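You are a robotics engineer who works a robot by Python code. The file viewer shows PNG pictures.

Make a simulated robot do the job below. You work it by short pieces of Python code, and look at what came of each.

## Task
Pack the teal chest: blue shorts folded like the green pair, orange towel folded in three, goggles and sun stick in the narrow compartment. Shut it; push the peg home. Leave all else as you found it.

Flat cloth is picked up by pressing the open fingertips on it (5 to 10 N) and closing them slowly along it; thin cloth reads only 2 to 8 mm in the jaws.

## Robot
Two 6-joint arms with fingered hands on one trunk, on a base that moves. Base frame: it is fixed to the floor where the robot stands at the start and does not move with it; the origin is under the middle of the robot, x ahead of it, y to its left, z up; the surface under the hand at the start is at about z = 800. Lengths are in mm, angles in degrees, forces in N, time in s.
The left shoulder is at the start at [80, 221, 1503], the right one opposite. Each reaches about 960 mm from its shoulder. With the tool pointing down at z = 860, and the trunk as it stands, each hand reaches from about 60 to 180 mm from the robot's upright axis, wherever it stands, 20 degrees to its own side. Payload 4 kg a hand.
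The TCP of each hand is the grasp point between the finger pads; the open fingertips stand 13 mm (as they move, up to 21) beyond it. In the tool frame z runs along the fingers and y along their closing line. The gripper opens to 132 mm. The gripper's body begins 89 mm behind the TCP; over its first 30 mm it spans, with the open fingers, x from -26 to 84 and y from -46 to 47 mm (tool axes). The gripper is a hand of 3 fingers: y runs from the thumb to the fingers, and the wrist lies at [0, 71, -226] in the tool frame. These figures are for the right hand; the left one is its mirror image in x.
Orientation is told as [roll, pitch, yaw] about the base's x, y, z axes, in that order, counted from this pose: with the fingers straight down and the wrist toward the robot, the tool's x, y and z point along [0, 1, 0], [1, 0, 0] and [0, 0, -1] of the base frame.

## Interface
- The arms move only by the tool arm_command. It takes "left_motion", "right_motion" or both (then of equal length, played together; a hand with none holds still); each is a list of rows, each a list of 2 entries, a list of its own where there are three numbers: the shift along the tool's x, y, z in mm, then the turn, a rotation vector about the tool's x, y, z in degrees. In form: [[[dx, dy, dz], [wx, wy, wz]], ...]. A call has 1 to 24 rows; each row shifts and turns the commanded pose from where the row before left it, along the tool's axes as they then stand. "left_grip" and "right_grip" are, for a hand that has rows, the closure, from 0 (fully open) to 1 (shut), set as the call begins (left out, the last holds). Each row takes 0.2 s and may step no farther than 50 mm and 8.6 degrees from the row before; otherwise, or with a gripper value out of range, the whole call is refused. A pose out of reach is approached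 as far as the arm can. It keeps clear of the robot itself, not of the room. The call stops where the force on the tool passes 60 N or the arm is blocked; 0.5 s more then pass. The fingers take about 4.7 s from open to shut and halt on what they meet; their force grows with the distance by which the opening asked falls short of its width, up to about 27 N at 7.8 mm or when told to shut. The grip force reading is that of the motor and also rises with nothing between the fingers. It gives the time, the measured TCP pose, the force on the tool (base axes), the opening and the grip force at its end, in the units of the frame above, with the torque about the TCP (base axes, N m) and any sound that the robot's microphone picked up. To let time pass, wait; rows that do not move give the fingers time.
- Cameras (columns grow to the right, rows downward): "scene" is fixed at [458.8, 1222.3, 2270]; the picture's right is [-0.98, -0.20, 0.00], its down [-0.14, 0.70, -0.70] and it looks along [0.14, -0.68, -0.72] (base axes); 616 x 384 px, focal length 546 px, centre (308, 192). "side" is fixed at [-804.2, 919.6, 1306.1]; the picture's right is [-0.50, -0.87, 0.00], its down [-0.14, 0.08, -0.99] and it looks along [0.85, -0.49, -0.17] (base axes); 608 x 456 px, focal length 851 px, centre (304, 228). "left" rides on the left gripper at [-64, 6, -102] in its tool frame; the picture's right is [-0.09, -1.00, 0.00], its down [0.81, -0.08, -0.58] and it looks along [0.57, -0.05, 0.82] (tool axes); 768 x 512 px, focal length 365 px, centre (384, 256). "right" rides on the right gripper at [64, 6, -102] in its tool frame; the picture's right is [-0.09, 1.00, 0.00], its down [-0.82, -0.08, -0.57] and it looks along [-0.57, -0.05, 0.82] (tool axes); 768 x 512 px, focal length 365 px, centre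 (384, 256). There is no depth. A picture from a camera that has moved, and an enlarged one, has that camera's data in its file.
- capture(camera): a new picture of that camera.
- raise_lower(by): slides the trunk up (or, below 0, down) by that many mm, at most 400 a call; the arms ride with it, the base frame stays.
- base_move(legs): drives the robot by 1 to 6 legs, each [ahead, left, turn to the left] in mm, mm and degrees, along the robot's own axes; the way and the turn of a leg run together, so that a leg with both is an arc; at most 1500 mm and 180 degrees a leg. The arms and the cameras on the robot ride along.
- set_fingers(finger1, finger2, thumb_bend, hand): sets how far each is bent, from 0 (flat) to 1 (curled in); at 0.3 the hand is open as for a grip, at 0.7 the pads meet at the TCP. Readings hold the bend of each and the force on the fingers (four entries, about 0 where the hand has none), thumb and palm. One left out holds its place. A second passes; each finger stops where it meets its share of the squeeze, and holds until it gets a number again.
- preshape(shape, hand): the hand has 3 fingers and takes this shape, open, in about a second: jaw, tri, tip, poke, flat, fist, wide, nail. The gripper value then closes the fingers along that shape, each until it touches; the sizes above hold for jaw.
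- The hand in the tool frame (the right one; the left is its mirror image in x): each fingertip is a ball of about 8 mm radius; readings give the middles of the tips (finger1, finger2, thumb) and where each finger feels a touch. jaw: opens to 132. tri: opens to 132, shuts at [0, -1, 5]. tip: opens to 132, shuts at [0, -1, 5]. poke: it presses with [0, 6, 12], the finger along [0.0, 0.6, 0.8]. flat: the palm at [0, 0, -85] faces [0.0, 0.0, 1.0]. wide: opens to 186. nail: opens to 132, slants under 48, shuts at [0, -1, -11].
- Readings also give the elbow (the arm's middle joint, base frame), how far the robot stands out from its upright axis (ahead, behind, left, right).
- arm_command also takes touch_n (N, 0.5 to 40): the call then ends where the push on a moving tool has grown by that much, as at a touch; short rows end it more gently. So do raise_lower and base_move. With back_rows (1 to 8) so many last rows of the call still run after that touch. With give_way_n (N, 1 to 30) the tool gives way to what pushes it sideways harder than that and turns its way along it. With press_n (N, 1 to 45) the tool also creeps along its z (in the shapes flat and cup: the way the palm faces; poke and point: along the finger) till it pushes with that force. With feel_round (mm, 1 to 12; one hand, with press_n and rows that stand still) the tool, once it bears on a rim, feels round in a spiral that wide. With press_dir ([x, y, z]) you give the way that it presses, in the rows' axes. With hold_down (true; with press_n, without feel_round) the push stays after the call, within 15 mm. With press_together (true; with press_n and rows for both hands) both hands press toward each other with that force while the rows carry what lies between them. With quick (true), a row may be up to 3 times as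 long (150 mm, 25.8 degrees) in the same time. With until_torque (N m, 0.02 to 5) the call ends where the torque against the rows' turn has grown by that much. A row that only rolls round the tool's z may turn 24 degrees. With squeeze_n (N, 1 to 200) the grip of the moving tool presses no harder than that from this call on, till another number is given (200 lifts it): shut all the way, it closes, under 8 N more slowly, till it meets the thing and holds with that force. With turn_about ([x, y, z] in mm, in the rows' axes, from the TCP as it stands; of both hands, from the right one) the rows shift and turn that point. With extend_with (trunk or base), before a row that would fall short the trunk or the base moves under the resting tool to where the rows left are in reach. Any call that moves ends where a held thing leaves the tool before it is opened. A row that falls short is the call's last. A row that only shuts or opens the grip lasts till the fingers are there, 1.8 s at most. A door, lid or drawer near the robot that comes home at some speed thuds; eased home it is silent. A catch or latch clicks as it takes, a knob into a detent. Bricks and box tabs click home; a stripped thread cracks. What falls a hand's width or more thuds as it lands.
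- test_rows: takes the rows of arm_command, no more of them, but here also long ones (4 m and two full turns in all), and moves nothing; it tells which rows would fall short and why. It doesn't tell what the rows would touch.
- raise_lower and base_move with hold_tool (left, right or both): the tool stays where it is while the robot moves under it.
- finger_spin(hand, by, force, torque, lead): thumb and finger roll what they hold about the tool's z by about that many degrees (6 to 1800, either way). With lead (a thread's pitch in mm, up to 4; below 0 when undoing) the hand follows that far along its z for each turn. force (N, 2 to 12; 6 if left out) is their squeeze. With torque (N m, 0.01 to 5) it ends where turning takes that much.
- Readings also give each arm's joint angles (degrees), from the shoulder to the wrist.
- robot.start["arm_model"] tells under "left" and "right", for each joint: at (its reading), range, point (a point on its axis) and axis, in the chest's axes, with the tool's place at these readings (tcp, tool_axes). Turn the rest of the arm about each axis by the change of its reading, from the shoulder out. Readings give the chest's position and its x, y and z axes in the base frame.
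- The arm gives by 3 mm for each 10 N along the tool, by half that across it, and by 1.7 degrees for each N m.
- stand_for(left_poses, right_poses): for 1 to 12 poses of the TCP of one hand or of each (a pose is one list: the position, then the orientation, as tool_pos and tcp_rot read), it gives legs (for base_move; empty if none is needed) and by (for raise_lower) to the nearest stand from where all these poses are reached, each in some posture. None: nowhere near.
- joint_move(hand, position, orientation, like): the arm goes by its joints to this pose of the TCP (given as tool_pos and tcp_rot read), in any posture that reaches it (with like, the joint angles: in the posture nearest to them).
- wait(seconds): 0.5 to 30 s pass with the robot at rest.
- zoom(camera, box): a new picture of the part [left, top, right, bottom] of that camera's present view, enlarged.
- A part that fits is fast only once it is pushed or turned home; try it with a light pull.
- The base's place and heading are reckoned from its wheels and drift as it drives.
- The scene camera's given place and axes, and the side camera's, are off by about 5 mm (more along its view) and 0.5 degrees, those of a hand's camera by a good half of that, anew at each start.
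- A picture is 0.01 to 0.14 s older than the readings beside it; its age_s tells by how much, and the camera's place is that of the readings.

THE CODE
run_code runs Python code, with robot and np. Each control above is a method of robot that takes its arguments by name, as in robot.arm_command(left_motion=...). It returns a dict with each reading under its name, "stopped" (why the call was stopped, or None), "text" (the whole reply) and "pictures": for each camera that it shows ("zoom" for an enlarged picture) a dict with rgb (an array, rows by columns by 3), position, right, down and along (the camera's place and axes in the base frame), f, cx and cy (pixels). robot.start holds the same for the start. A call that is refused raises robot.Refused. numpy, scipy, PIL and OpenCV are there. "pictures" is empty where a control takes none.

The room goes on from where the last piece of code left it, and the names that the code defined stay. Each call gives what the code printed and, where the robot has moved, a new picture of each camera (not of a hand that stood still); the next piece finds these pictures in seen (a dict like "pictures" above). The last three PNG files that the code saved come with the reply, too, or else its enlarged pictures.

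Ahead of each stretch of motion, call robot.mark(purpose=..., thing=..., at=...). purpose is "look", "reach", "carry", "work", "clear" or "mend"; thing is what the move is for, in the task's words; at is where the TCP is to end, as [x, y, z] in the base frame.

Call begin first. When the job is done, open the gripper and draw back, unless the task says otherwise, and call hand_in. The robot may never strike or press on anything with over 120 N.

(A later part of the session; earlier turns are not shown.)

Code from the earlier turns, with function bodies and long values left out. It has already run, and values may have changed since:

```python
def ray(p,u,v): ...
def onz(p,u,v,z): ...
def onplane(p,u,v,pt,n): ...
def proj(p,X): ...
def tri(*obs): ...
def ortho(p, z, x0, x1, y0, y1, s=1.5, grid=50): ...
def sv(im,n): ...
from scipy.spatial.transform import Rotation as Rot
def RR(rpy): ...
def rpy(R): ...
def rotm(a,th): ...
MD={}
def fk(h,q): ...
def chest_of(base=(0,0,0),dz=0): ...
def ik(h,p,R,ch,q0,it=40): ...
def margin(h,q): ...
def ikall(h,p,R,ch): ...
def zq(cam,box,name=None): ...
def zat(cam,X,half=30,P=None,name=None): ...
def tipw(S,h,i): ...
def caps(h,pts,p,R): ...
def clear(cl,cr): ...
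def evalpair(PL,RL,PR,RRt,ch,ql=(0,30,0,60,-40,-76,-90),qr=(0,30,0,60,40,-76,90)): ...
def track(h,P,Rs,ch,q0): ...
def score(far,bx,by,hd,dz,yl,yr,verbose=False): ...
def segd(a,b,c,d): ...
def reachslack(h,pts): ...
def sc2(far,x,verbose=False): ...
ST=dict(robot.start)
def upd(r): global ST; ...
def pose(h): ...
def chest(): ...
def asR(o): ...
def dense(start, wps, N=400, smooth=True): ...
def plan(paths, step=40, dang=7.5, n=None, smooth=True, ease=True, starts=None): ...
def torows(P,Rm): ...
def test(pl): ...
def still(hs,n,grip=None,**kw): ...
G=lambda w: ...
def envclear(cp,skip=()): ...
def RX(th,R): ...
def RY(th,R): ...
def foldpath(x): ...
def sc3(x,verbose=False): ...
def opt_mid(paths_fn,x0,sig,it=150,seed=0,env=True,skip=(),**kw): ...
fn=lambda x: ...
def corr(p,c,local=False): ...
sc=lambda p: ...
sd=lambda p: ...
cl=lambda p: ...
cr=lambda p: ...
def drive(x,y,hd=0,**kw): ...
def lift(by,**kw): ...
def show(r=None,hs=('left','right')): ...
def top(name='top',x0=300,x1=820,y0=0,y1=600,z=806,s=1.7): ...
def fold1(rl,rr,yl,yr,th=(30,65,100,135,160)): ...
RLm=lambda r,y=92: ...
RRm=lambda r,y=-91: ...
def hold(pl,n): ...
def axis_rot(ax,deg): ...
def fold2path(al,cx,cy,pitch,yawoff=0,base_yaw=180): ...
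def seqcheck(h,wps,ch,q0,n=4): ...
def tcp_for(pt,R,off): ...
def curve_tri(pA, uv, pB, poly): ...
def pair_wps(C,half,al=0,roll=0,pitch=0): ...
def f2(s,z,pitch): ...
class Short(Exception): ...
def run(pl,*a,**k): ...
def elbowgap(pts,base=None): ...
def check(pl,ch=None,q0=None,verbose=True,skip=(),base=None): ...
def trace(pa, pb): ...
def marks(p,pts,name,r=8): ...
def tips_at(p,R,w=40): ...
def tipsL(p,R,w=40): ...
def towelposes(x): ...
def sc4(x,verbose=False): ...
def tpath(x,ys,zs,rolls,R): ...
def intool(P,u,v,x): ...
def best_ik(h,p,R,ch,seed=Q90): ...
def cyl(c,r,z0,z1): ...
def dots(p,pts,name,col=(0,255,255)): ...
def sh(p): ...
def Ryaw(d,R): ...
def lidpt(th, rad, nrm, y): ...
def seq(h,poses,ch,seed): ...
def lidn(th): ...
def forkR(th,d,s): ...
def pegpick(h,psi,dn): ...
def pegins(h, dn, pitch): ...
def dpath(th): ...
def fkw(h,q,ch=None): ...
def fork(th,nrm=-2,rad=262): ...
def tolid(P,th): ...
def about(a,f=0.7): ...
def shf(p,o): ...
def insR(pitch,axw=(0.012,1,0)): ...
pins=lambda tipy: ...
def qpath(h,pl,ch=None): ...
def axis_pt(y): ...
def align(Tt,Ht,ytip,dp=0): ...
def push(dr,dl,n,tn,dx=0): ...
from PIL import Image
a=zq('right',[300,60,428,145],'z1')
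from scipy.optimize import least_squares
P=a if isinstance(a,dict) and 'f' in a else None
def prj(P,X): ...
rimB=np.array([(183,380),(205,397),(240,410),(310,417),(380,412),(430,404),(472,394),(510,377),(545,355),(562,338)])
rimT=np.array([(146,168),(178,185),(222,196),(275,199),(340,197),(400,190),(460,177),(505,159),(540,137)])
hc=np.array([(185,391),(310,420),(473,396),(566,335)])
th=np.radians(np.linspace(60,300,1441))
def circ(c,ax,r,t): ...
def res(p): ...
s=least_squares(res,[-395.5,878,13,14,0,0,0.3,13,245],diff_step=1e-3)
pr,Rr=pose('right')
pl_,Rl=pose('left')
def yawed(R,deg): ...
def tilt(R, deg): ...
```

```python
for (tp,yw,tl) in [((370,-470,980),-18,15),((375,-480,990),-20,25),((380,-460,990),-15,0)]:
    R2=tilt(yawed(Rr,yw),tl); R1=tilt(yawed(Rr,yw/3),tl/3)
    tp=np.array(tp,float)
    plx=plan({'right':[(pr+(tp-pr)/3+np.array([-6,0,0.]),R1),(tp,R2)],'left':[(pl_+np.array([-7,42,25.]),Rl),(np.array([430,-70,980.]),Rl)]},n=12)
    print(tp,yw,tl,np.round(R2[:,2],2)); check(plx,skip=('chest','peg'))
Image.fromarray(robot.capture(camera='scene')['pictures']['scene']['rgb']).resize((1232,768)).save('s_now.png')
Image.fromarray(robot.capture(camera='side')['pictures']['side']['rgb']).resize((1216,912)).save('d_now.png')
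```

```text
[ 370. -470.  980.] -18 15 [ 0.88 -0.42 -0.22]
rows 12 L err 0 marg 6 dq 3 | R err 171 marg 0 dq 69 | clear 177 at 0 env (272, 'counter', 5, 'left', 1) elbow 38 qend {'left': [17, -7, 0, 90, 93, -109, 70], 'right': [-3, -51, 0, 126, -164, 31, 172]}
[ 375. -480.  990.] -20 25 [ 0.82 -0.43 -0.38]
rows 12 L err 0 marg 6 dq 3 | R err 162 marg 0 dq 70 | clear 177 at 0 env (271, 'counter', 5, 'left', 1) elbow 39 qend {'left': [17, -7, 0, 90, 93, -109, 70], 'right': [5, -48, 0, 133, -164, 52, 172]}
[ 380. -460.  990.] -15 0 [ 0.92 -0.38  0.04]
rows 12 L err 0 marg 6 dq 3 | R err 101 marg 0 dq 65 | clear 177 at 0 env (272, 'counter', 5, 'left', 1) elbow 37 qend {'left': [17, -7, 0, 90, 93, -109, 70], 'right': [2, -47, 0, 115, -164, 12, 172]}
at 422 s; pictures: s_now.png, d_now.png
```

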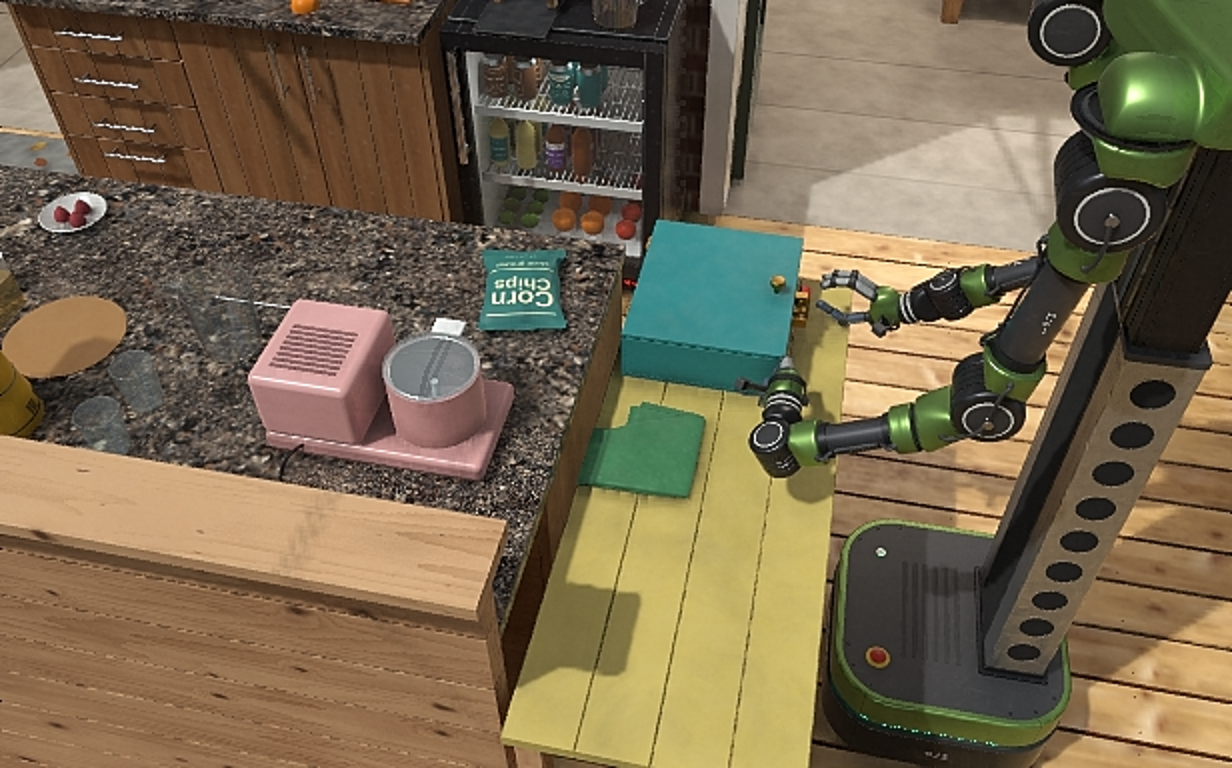

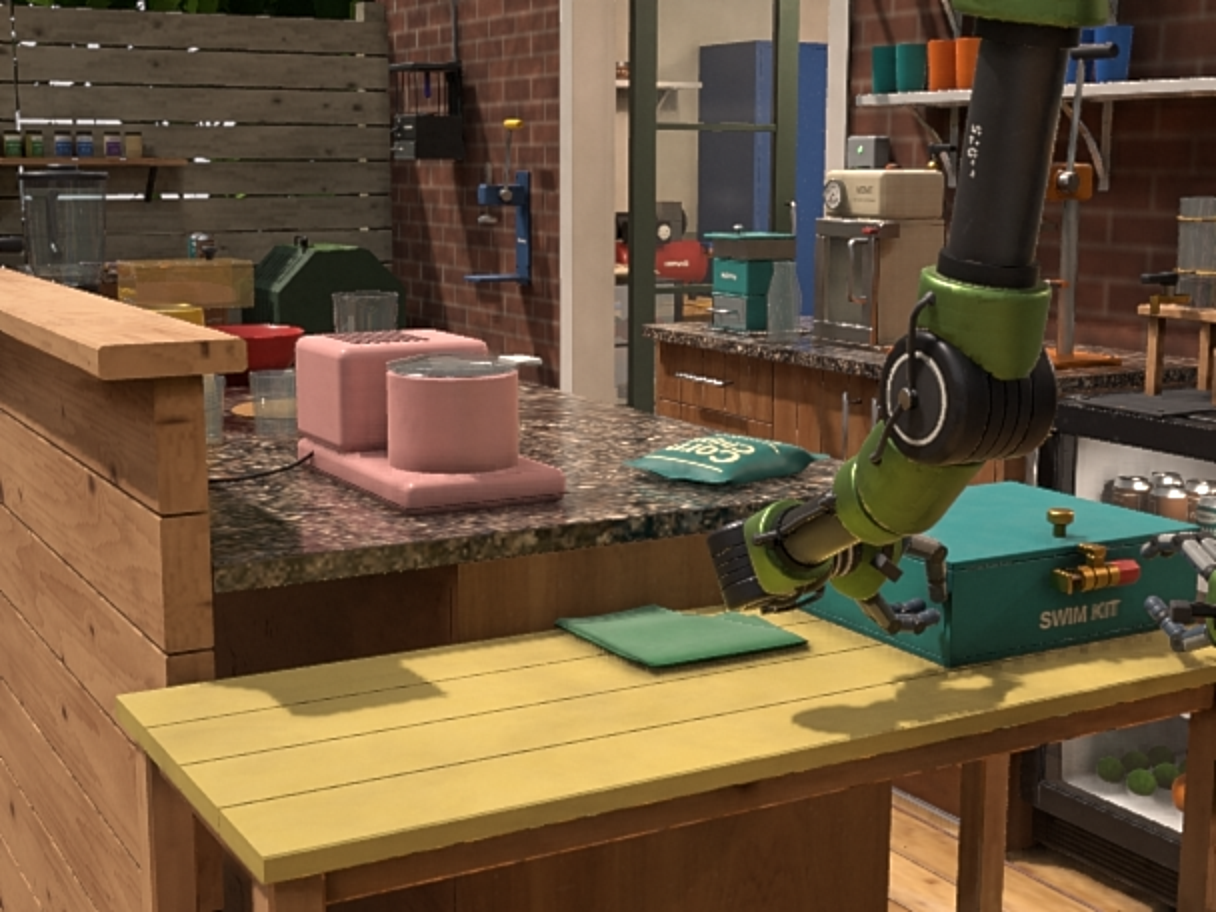

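```python
import types,inspect
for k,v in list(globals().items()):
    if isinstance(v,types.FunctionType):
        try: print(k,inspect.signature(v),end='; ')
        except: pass
print()
print(type(ST), list(ST.keys()) if isinstance(ST,dict) else '')
print(type(MD), list(MD.keys()) if isinstance(MD,dict) else '')
print(robot.start['arm_model']['right'])
```

```text
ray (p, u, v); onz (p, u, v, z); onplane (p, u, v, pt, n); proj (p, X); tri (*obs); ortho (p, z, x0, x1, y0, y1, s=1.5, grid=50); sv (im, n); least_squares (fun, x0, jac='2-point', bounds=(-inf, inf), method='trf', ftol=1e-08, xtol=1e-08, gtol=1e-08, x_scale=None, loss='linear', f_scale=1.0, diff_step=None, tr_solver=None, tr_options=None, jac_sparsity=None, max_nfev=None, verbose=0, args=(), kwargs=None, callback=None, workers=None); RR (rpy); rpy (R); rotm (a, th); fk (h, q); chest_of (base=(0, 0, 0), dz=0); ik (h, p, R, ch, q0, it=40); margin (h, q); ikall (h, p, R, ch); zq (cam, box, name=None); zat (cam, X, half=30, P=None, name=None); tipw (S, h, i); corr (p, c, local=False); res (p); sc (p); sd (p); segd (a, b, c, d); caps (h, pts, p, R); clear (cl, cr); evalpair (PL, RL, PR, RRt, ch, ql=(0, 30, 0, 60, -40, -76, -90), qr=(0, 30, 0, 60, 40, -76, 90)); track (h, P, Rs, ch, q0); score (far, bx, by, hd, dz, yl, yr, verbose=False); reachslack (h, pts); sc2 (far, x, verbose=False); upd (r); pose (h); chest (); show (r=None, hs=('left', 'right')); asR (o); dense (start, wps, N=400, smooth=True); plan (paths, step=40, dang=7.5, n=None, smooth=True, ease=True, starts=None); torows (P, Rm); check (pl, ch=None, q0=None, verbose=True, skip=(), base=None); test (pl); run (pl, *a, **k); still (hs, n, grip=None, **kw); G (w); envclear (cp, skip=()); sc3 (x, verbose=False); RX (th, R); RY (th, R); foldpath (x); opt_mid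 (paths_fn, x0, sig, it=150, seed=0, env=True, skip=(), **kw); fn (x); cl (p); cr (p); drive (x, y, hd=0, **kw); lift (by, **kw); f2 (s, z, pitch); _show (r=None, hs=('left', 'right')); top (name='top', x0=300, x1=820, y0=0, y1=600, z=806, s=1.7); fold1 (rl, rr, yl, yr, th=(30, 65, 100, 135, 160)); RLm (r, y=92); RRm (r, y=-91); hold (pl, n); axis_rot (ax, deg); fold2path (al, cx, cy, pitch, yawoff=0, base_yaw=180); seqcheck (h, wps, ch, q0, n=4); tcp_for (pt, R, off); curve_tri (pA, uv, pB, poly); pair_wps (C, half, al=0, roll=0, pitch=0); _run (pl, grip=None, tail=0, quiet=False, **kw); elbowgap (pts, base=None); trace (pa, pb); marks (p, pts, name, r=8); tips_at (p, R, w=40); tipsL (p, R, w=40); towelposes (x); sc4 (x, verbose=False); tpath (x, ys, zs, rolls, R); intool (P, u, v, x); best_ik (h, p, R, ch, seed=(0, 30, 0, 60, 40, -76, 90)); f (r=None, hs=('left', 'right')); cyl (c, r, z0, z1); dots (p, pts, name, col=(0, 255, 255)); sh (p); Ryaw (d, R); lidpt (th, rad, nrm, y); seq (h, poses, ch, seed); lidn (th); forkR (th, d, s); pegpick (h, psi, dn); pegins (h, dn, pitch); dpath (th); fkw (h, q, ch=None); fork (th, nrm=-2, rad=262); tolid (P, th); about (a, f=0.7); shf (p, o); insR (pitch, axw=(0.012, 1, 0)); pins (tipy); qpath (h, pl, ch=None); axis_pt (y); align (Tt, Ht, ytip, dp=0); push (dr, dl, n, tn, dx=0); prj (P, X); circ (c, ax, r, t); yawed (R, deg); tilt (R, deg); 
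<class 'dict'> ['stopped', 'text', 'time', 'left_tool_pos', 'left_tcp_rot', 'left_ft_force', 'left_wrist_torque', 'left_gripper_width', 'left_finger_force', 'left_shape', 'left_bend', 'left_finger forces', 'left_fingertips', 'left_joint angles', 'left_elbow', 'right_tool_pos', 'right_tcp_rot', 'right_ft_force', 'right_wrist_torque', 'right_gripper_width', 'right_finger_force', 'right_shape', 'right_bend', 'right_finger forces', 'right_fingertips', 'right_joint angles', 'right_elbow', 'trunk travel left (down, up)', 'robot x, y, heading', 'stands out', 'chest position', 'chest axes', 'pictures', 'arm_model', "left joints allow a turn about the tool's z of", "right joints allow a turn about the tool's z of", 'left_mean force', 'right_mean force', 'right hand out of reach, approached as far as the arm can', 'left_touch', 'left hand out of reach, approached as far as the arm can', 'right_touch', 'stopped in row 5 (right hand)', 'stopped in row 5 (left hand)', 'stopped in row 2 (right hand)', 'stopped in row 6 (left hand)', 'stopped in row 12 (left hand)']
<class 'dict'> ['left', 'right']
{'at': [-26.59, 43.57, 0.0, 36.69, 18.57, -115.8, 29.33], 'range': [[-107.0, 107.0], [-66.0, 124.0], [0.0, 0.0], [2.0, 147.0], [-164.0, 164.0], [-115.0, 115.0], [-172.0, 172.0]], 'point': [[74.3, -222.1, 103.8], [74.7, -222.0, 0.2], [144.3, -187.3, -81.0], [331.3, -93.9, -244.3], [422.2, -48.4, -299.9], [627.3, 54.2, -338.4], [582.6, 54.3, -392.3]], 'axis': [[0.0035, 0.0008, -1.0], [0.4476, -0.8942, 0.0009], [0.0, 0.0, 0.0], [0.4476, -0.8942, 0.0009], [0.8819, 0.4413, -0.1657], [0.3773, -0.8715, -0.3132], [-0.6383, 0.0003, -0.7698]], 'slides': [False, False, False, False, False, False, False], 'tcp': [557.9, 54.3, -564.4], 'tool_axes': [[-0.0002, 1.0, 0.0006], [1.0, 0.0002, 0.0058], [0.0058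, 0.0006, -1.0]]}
at 422 s; pictures: none, as the robot has not moved
```

```python
q0=np.array(ST['right_joint angles'],float); print(q0, ST['left_joint angles'])
o=fkw('right',q0); print([np.round(x,2) if isinstance(x,np.ndarray) else x for x in o][:2])
for dq in [(0,0,0,20,0,0,0),(0,-8,0,22,0,0,0),(10,-8,0,22,0,0,0),(12,-10,0,25,0,-15,0),(12,-10,0,25,0,-25,0),(15,-6,0,20,0,-20,0),(15,-12,0,28,0,-12,0)]:
    o=fkw('right',q0+np.array(dq)); print(dq,np.round(o[0]),np.round(o[1][:,2],2),np.round(o[1][:,1],2))
```

```text
[  9.6 -36.3   0.   88.8 -90.6   1.1  89.4] [-2.6, 2.3, 0.0, 60.5, 94.5, -91.5, 47.5]
[array([ 384.61, -425.36,  879.2 ]), array([[ 0.13, -0.05,  0.99],
       [ 0.99,  0.01, -0.13],
       [-0.  ,  1.  ,  0.05]])]
(0, 0, 0, 20, 0, 0, 0) [ 457. -437. 1060.] [ 0.92 -0.12  0.38] [-0.38  0.06  0.92]
(0, -8, 0, 22, 0, 0, 0) [ 399. -428. 1033.] [ 0.95 -0.12  0.29] [-0.28  0.05  0.96]
(10, -8, 0, 22, 0, 0, 0) [ 387. -479. 1033.] [ 0.91 -0.29  0.29] [-0.27  0.1   0.96]
(12, -10, 0, 25, 0, -15, 0) [ 352. -537. 1054.] [ 0.81 -0.5   0.31] [-0.2   0.26  0.94]
(12, -10, 0, 25, 0, -25, 0) [ 328. -567. 1059.] [ 0.73 -0.6   0.33] [-0.13  0.35  0.93]
(15, -6, 0, 20, 0, -20, 0) [ 348. -572. 1030.] [ 0.75 -0.59  0.3 ] [-0.14  0.31  0.94]
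(15, -12, 0, 28, 0, -12, 0) [ 343. -538. 1071.] [ 0.8  -0.5   0.32] [-0.23  0.25  0.94]
at 422 s; pictures: none, as the robot has not moved
```

```python
dq=np.array((10,-11,0,22,0,-18,0.))
p0_,R0_=fkw('right',q0)[:2]
wr=[]
for s in (1/3,2/3,1):
    d=dq*s; d[5]=dq[5]*s**0.7
    p_,R_=fkw('right',q0+d)[:2]
    wr.append((p_+(pr-p0_), Rr@R0_.T@R_))
    print(np.round(wr[-1][0]),np.round(wr[-1][1][:,2],2))
wl=[(pl_+np.array([-8,42,26.]),Rl),(pl_+np.array([-22,76,66.]),Rl),(np.array([420,-75,985.]),Rl)]
plx=plan({'right':wr,'left':wl},n=12)
check(plx,skip=('chest','peg'))
print(np.round(qpath('right',plx)) if qpath('right',plx) is not None else '')
t=test(plx); print(t['text'] if isinstance(t,dict) else t)
```

```text
[ 375. -471.  923.] [ 0.95 -0.29  0.11]
[ 358. -504.  971.] [ 0.89 -0.41  0.18]
[ 337. -531. 1021.] [ 0.83 -0.51  0.25]
rows 12 L err 0 marg 6 dq 4 | R err 1 marg 19 dq 24 | clear 177 at 0 env (271, 'counter', 5, 'left', 1) elbow 19 qend {'left': [17, -8, 0, 93, 93, -109, 70], 'right': [17, -47, 0, 111, -89, -19, 88]}
[[   9  -36   88 -103    0  102]
 [   9  -37   90  -79   -1   78]
 [  11  -37   91  -81   -2   80]
 [  11  -38   93  -86   -4   84]
 [  12  -39   95  -88   -7   87]
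 [  12  -40   97  -88   -9   87]
 [  13  -41   99  -88  -11   88]
 [  14  -42  101  -88  -12   88]
 [  15  -43  104  -89  -14   88]
 [  16  -44  106  -89  -15   88]
 [  16  -45  107  -89  -17   88]
 [  17  -46  109  -89  -18   88]
 [  17  -47  111  -89  -19   88]]
right hand would fall short: row 1, 2, 3, 4, 5, 6, 7, 8, 9, 10, 11, 12 (row 1: the arm would meet the robot's body; short by 3.0 mm and 1.0 degrees; no clear posture reaches the last pose from here; it does with the base 100.0 mm ahead and 0.0 to the left; it does with the tool turned by [-2.0, 4.0, 14.0] degrees about the base axes; with extend_with the robot looks for a place from which the rows are in reach)
left fingertips at the last pose, as now bent (base frame): [[434.0, -73.0, 978.0], [411.0, -73.0, 972.0], [418.0, -84.0, 991.0]]
right fingertips at the last pose, as now bent (base frame): [[344.0, -517.0, 1048.0], [332.0, -537.0, 1051.0], [344.0, -541.0, 994.0]]
right hand would fall short: row 1, 2, 3, 4, 5, 6, 7, 8, 9, 10, 11, 12 (row 1: the arm would meet the robot's body; short by 3.0 mm and 1.0 degrees; no clear posture reaches the last pose from here; it does with the base 100.0 mm ahead and 0.0 to the left; it does with the tool turned by [-2.0, 4.0, 14.0] degrees about the base axes; with extend_with the robot looks for a place from which the rows are in reach)
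left fingertips at the last pose, as now bent (base frame): [[434.0, -73.0, 978.0], [411.0, -73.0, 972.0], [418.0, -84.0, 991.0]]
right fingertips at the last pose, as now bent (base frame): [[344.0, -517.0, 1048.0], [332.0, -537.0, 1051.0], [344.0, -541.0, 994.0]]
at 422 s; pictures: scene, side
```

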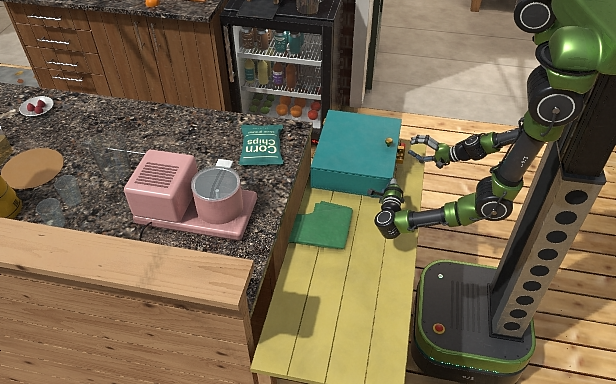

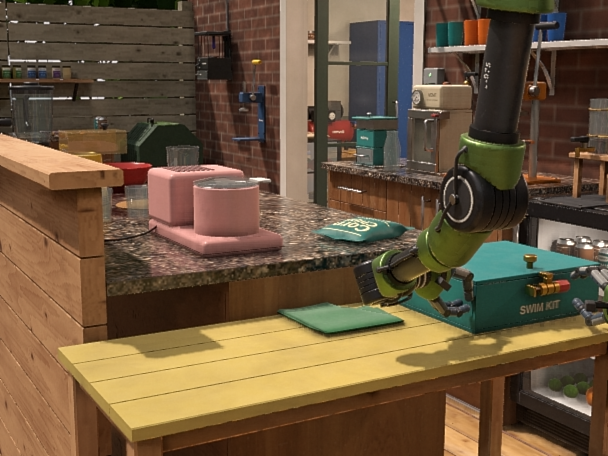

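```python
def mk(dq,e=0.7):
    dq=np.array(dq,float); wr=[]
    for s in (1/3,2/3,1):
        d=dq*s; d[5]=dq[5]*s**e
        p_,R_=fkw('right',q0+d)[:2]
        wr.append((p_+(pr-p0_), Rr@R0_.T@R_))
    return wr
for dq in [(0,1,0,13,0,-38,0),(-2,1,0,14,0,-42,0)]:
    wr=mk(dq)
    for w in wr: print(np.round(w[0]),np.round(w[1][:,2],2))
    plx=plan({'right':wr,'left':wl},n=12)
    check(plx,skip=('chest','peg'))
    print(np.round(qpath('right',plx)))
    t=test(plx)
```

```text
[ 395. -493.  922.] [ 0.92 -0.35  0.14]
[ 396. -532.  969.] [ 0.84 -0.48  0.25]
[ 391. -562. 1017.] [ 0.74 -0.57  0.35]
rows 12 L err 0 marg 6 dq 4 | R err 1 marg 30 dq 13 | clear 177 at 0 env (270, 'counter', 5, 'left', 1) elbow 39 qend {'left': [17, -8, 0, 93, 93, -109, 70], 'right': [9, -35, 0, 101, -90, -37, 89]}
[[   9  -36   88 -103    0  102]
 [   9  -36   89  -90   -2   89]
 [   9  -36   90  -91   -5   90]
 [   9  -36   90  -91   -9   90]
 [   9  -36   91  -90  -12   89]
 [   9  -36   92  -89  -16   89]
 [   9  -35   94  -90  -20   89]
 [   9  -35   95  -90  -23   89]
 [   9  -35   97  -90  -27   89]
 [   9  -35   98  -90  -30   89]
 [   9  -35   99  -90  -33   89]
 [   9  -35  100  -90  -35   89]
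 [   9  -35  101  -90  -37   89]]
every row is in reach
left fingertips at the last pose, as now bent (base frame): [[434.0, -74.0, 978.0], [411.0, -74.0, 971.0], [418.0, -84.0, 991.0]]
right fingertips at the last pose, as now bent (base frame): [[400.0, -545.0, 1041.0], [385.0, -563.0, 1048.0], [397.0, -577.0, 993.0]]
[ 395. -496.  926.] [ 0.92 -0.37  0.15]
[ 395. -535.  978.] [ 0.83 -0.49  0.27]
[ 389. -563. 1030.] [ 0.72 -0.58  0.38]
rows 12 L err 0 marg 6 dq 4 | R err 1 marg 30 dq 12 | clear 177 at 0 env (270, 'counter', 5, 'left', 1) elbow 41 qend {'left': [17, -8, 0, 93, 93, -109, 70], 'right': [7, -35, 0, 102, -90, -41, 89]}
[[   9  -36   88 -103    0  102]
 [   9  -36   89  -91   -2   90]
 [   9  -36   90  -91   -5   91]
 [   9  -36   90  -91   -9   90]
 [   8  -36   91  -90  -13   90]
 [   8  -36   93  -90  -17   89]
 [   8  -35   94  -90  -21   89]
 [   8  -35   95  -90  -25   89]
 [   8  -35   97  -90  -29   89]
 [   8  -35   98  -90  -33   89]
 [   7  -35  100  -90  -36   89]
 [   7  -35  101  -90  -39   89]
 [   7  -35  102  -90  -41   89]]
every row is in reach
left fingertips at the last pose, as now bent (base frame): [[434.0, -73.0, 978.0], [411.0, -73.0, 971.0], [418.0, -84.0, 991.0]]
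right fingertips at the last pose, as now bent (base frame): [[398.0, -546.0, 1053.0], [383.0, -563.0, 1060.0], [395.0, -579.0, 1005.0]]
at 422 s; pictures: scene, side
```

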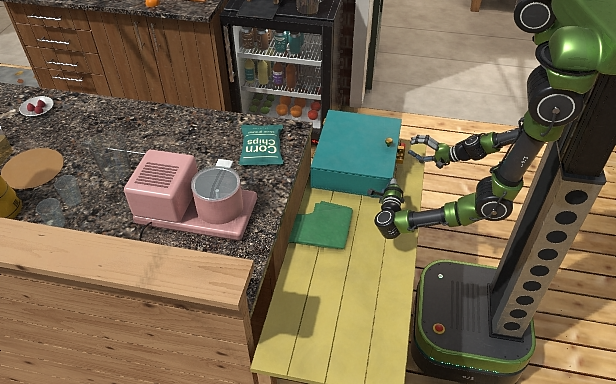

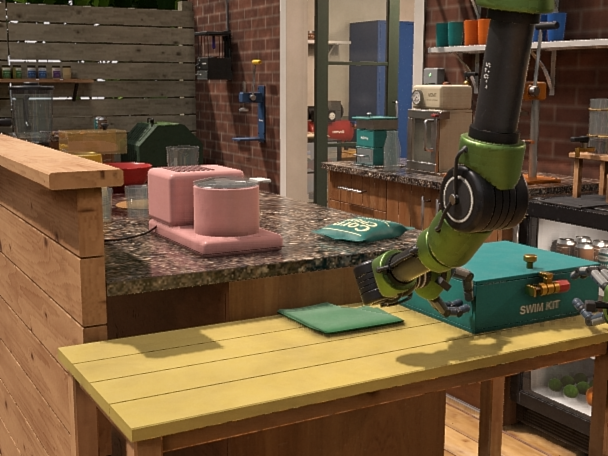

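```python
wr=mk((-2,1,0,14,0,-42,0))
pd=plan({'right':wr,'left':wl},n=400,ease=False)
print({h:(type(v),[np.shape(x) for x in v]) for h,v in pd.items()})
N=20
u=np.linspace(0,1,N+1); idx=np.round(400*np.sin(u*np.pi/2)).astype(int)
plx={h:(np.array(pd[h][0])[idx],np.array(pd[h][1])[idx]) for h in pd}
assert all(len(pd[h][0])==401 for h in pd)
print(np.round(plx['left'][0][:4],1)); print(np.round(plx['right'][0][:4],1))
check(plx,skip=('chest','peg'))
t=test(plx)
tt=t['text'] if isinstance(t,dict) else str(t)
assert 'every row is in reach' in tt, tt
robot.mark(purpose='clear',thing='peg and teal chest',at=[float(round(v)) for v in wr[-1][0]])
r=run(plx,grip={'left':0,'right':0})
```

```text
{'right': (<class 'tuple'>, [(401, 3), (401, 3, 3)]), 'left': (<class 'tuple'>, [(401, 3), (401, 3, 3)])}
[[ 459.1 -181.3  869. ]
 [ 458.8 -174.9  870.6]
 [ 457.8 -167.9  874. ]
 [ 456.4 -161.   878.3]]
[[ 387.6 -424.4  878.1]
 [ 389.4 -437.7  883.7]
 [ 391.  -451.   891. ]
 [ 392.3 -463.1  898.9]]
rows 20 L err 0 marg 6 dq 3 | R err 1 marg 30 dq 12 | clear 177 at 0 env (270, 'counter', 5, 'left', 1) elbow 40 qend {'left': [17, -8, 0, 93, 93, -109, 70], 'right': [7, -35, 0, 102, -90, -41, 89]}
every row is in reach
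left fingertips at the last pose, as now bent (base frame): [[434.0, -73.0, 978.0], [411.0, -73.0, 972.0], [418.0, -84.0, 991.0]]
right fingertips at the last pose, as now bent (base frame): [[398.0, -546.0, 1053.0], [383.0, -563.0, 1060.0], [395.0, -579.0, 1005.0]]
t 426.2 stopped: None base [18.7, -165.8, 0.6] chestz 1502.3 {}
  right [389.1, -563.6, 1029.6] [-144.7, -62.7, 102.7] F [-1.7, -0.5, -0.5] w 131.8 gf 0.0 ff [0.0, 0.0, 0.0, 0.0, 0.1, 0.0] q [8, -35, 0, 103, -91, -40, 90]
  left [419.2, -74.7, 984.9] [-25.2, 52.2, 69.6] F [2.5, -1.1, -2.7] w 130.4 gf 0.1 ff [0.1, 0.0, 0.0, 0.0, 0.1, 0.1] q [17, -9, 0, 94, 93, -109, 70]
at 426 s; pictures: scene, right, left, side
```

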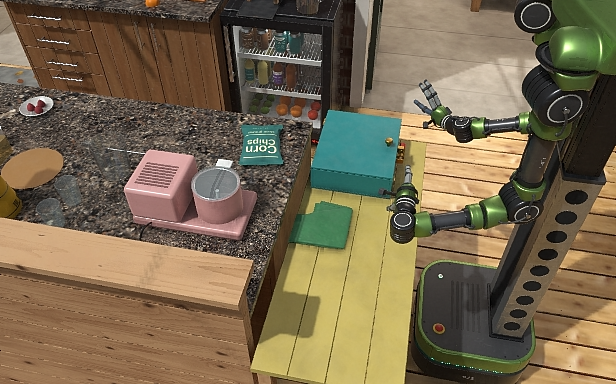

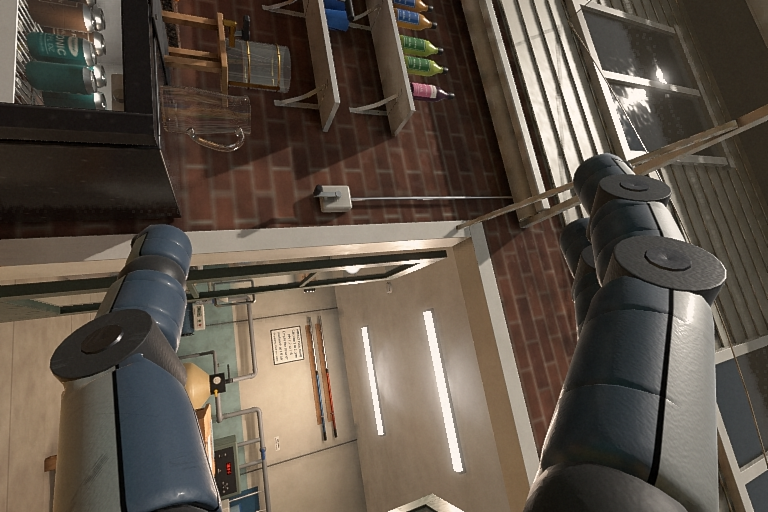

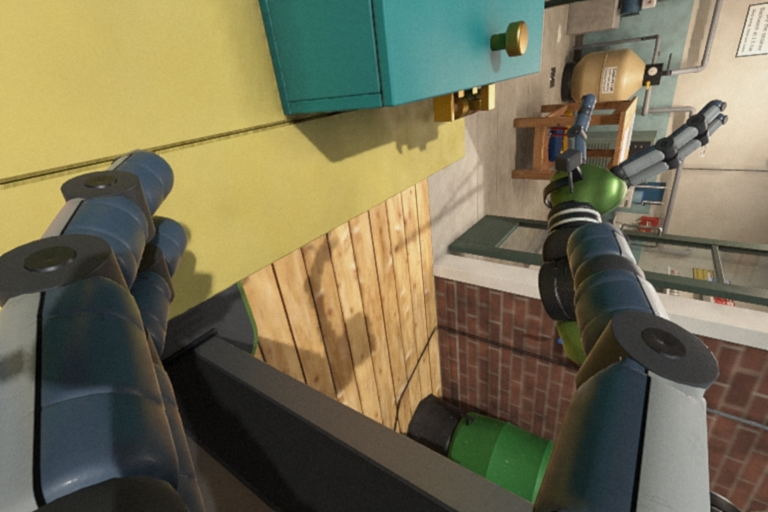

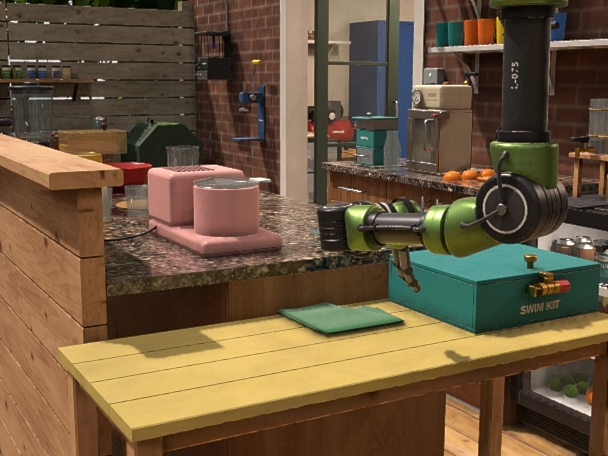

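```python
s0=robot.start['pictures']['scene']['rgb']; s1=robot.capture(camera='scene')['pictures']['scene']['rgb']
d0=robot.start['pictures']['side']['rgb']; d1=robot.capture(camera='side')['pictures']['side']['rgb']
im=Image.new('RGB',(1232,384+456))
im.paste(Image.fromarray(s0),(0,0)); im.paste(Image.fromarray(s1),(616,0)); im.paste(Image.fromarray(d0),(0,384)); im.paste(Image.fromarray(d1),(616,384))
im.save('cmp.png')
a=zq('side',[380,200,608,371],'z1'); b=zq('side',[520,262,584,310],'z2')
```

```text
at 426 s; pictures: cmp.png, z1.png, z2.png
```

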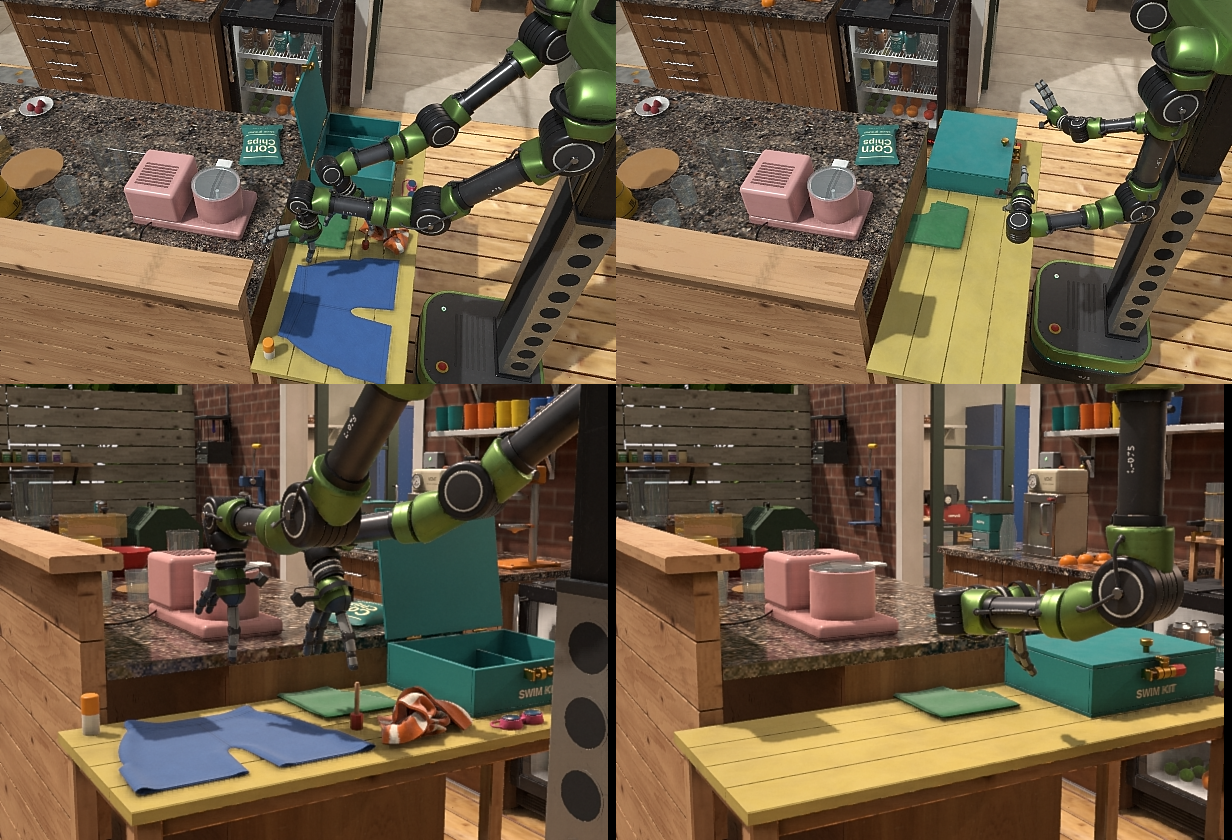

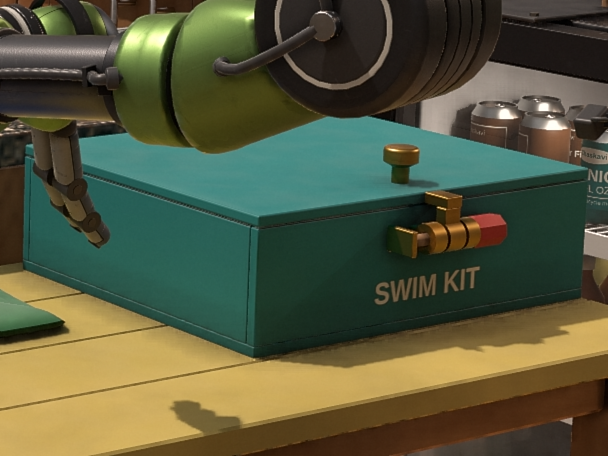

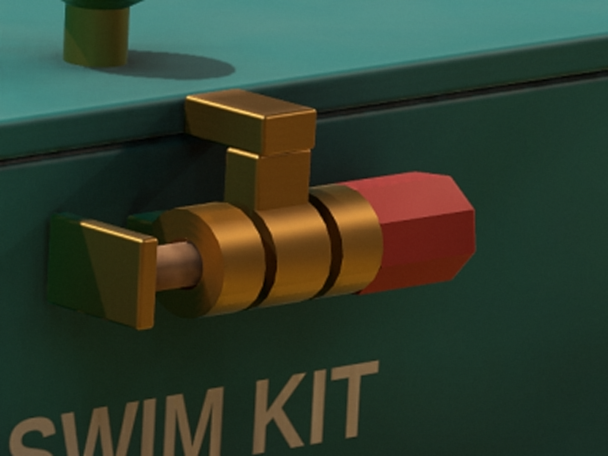

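Request:
hand_in()

```text
Handed in.
```

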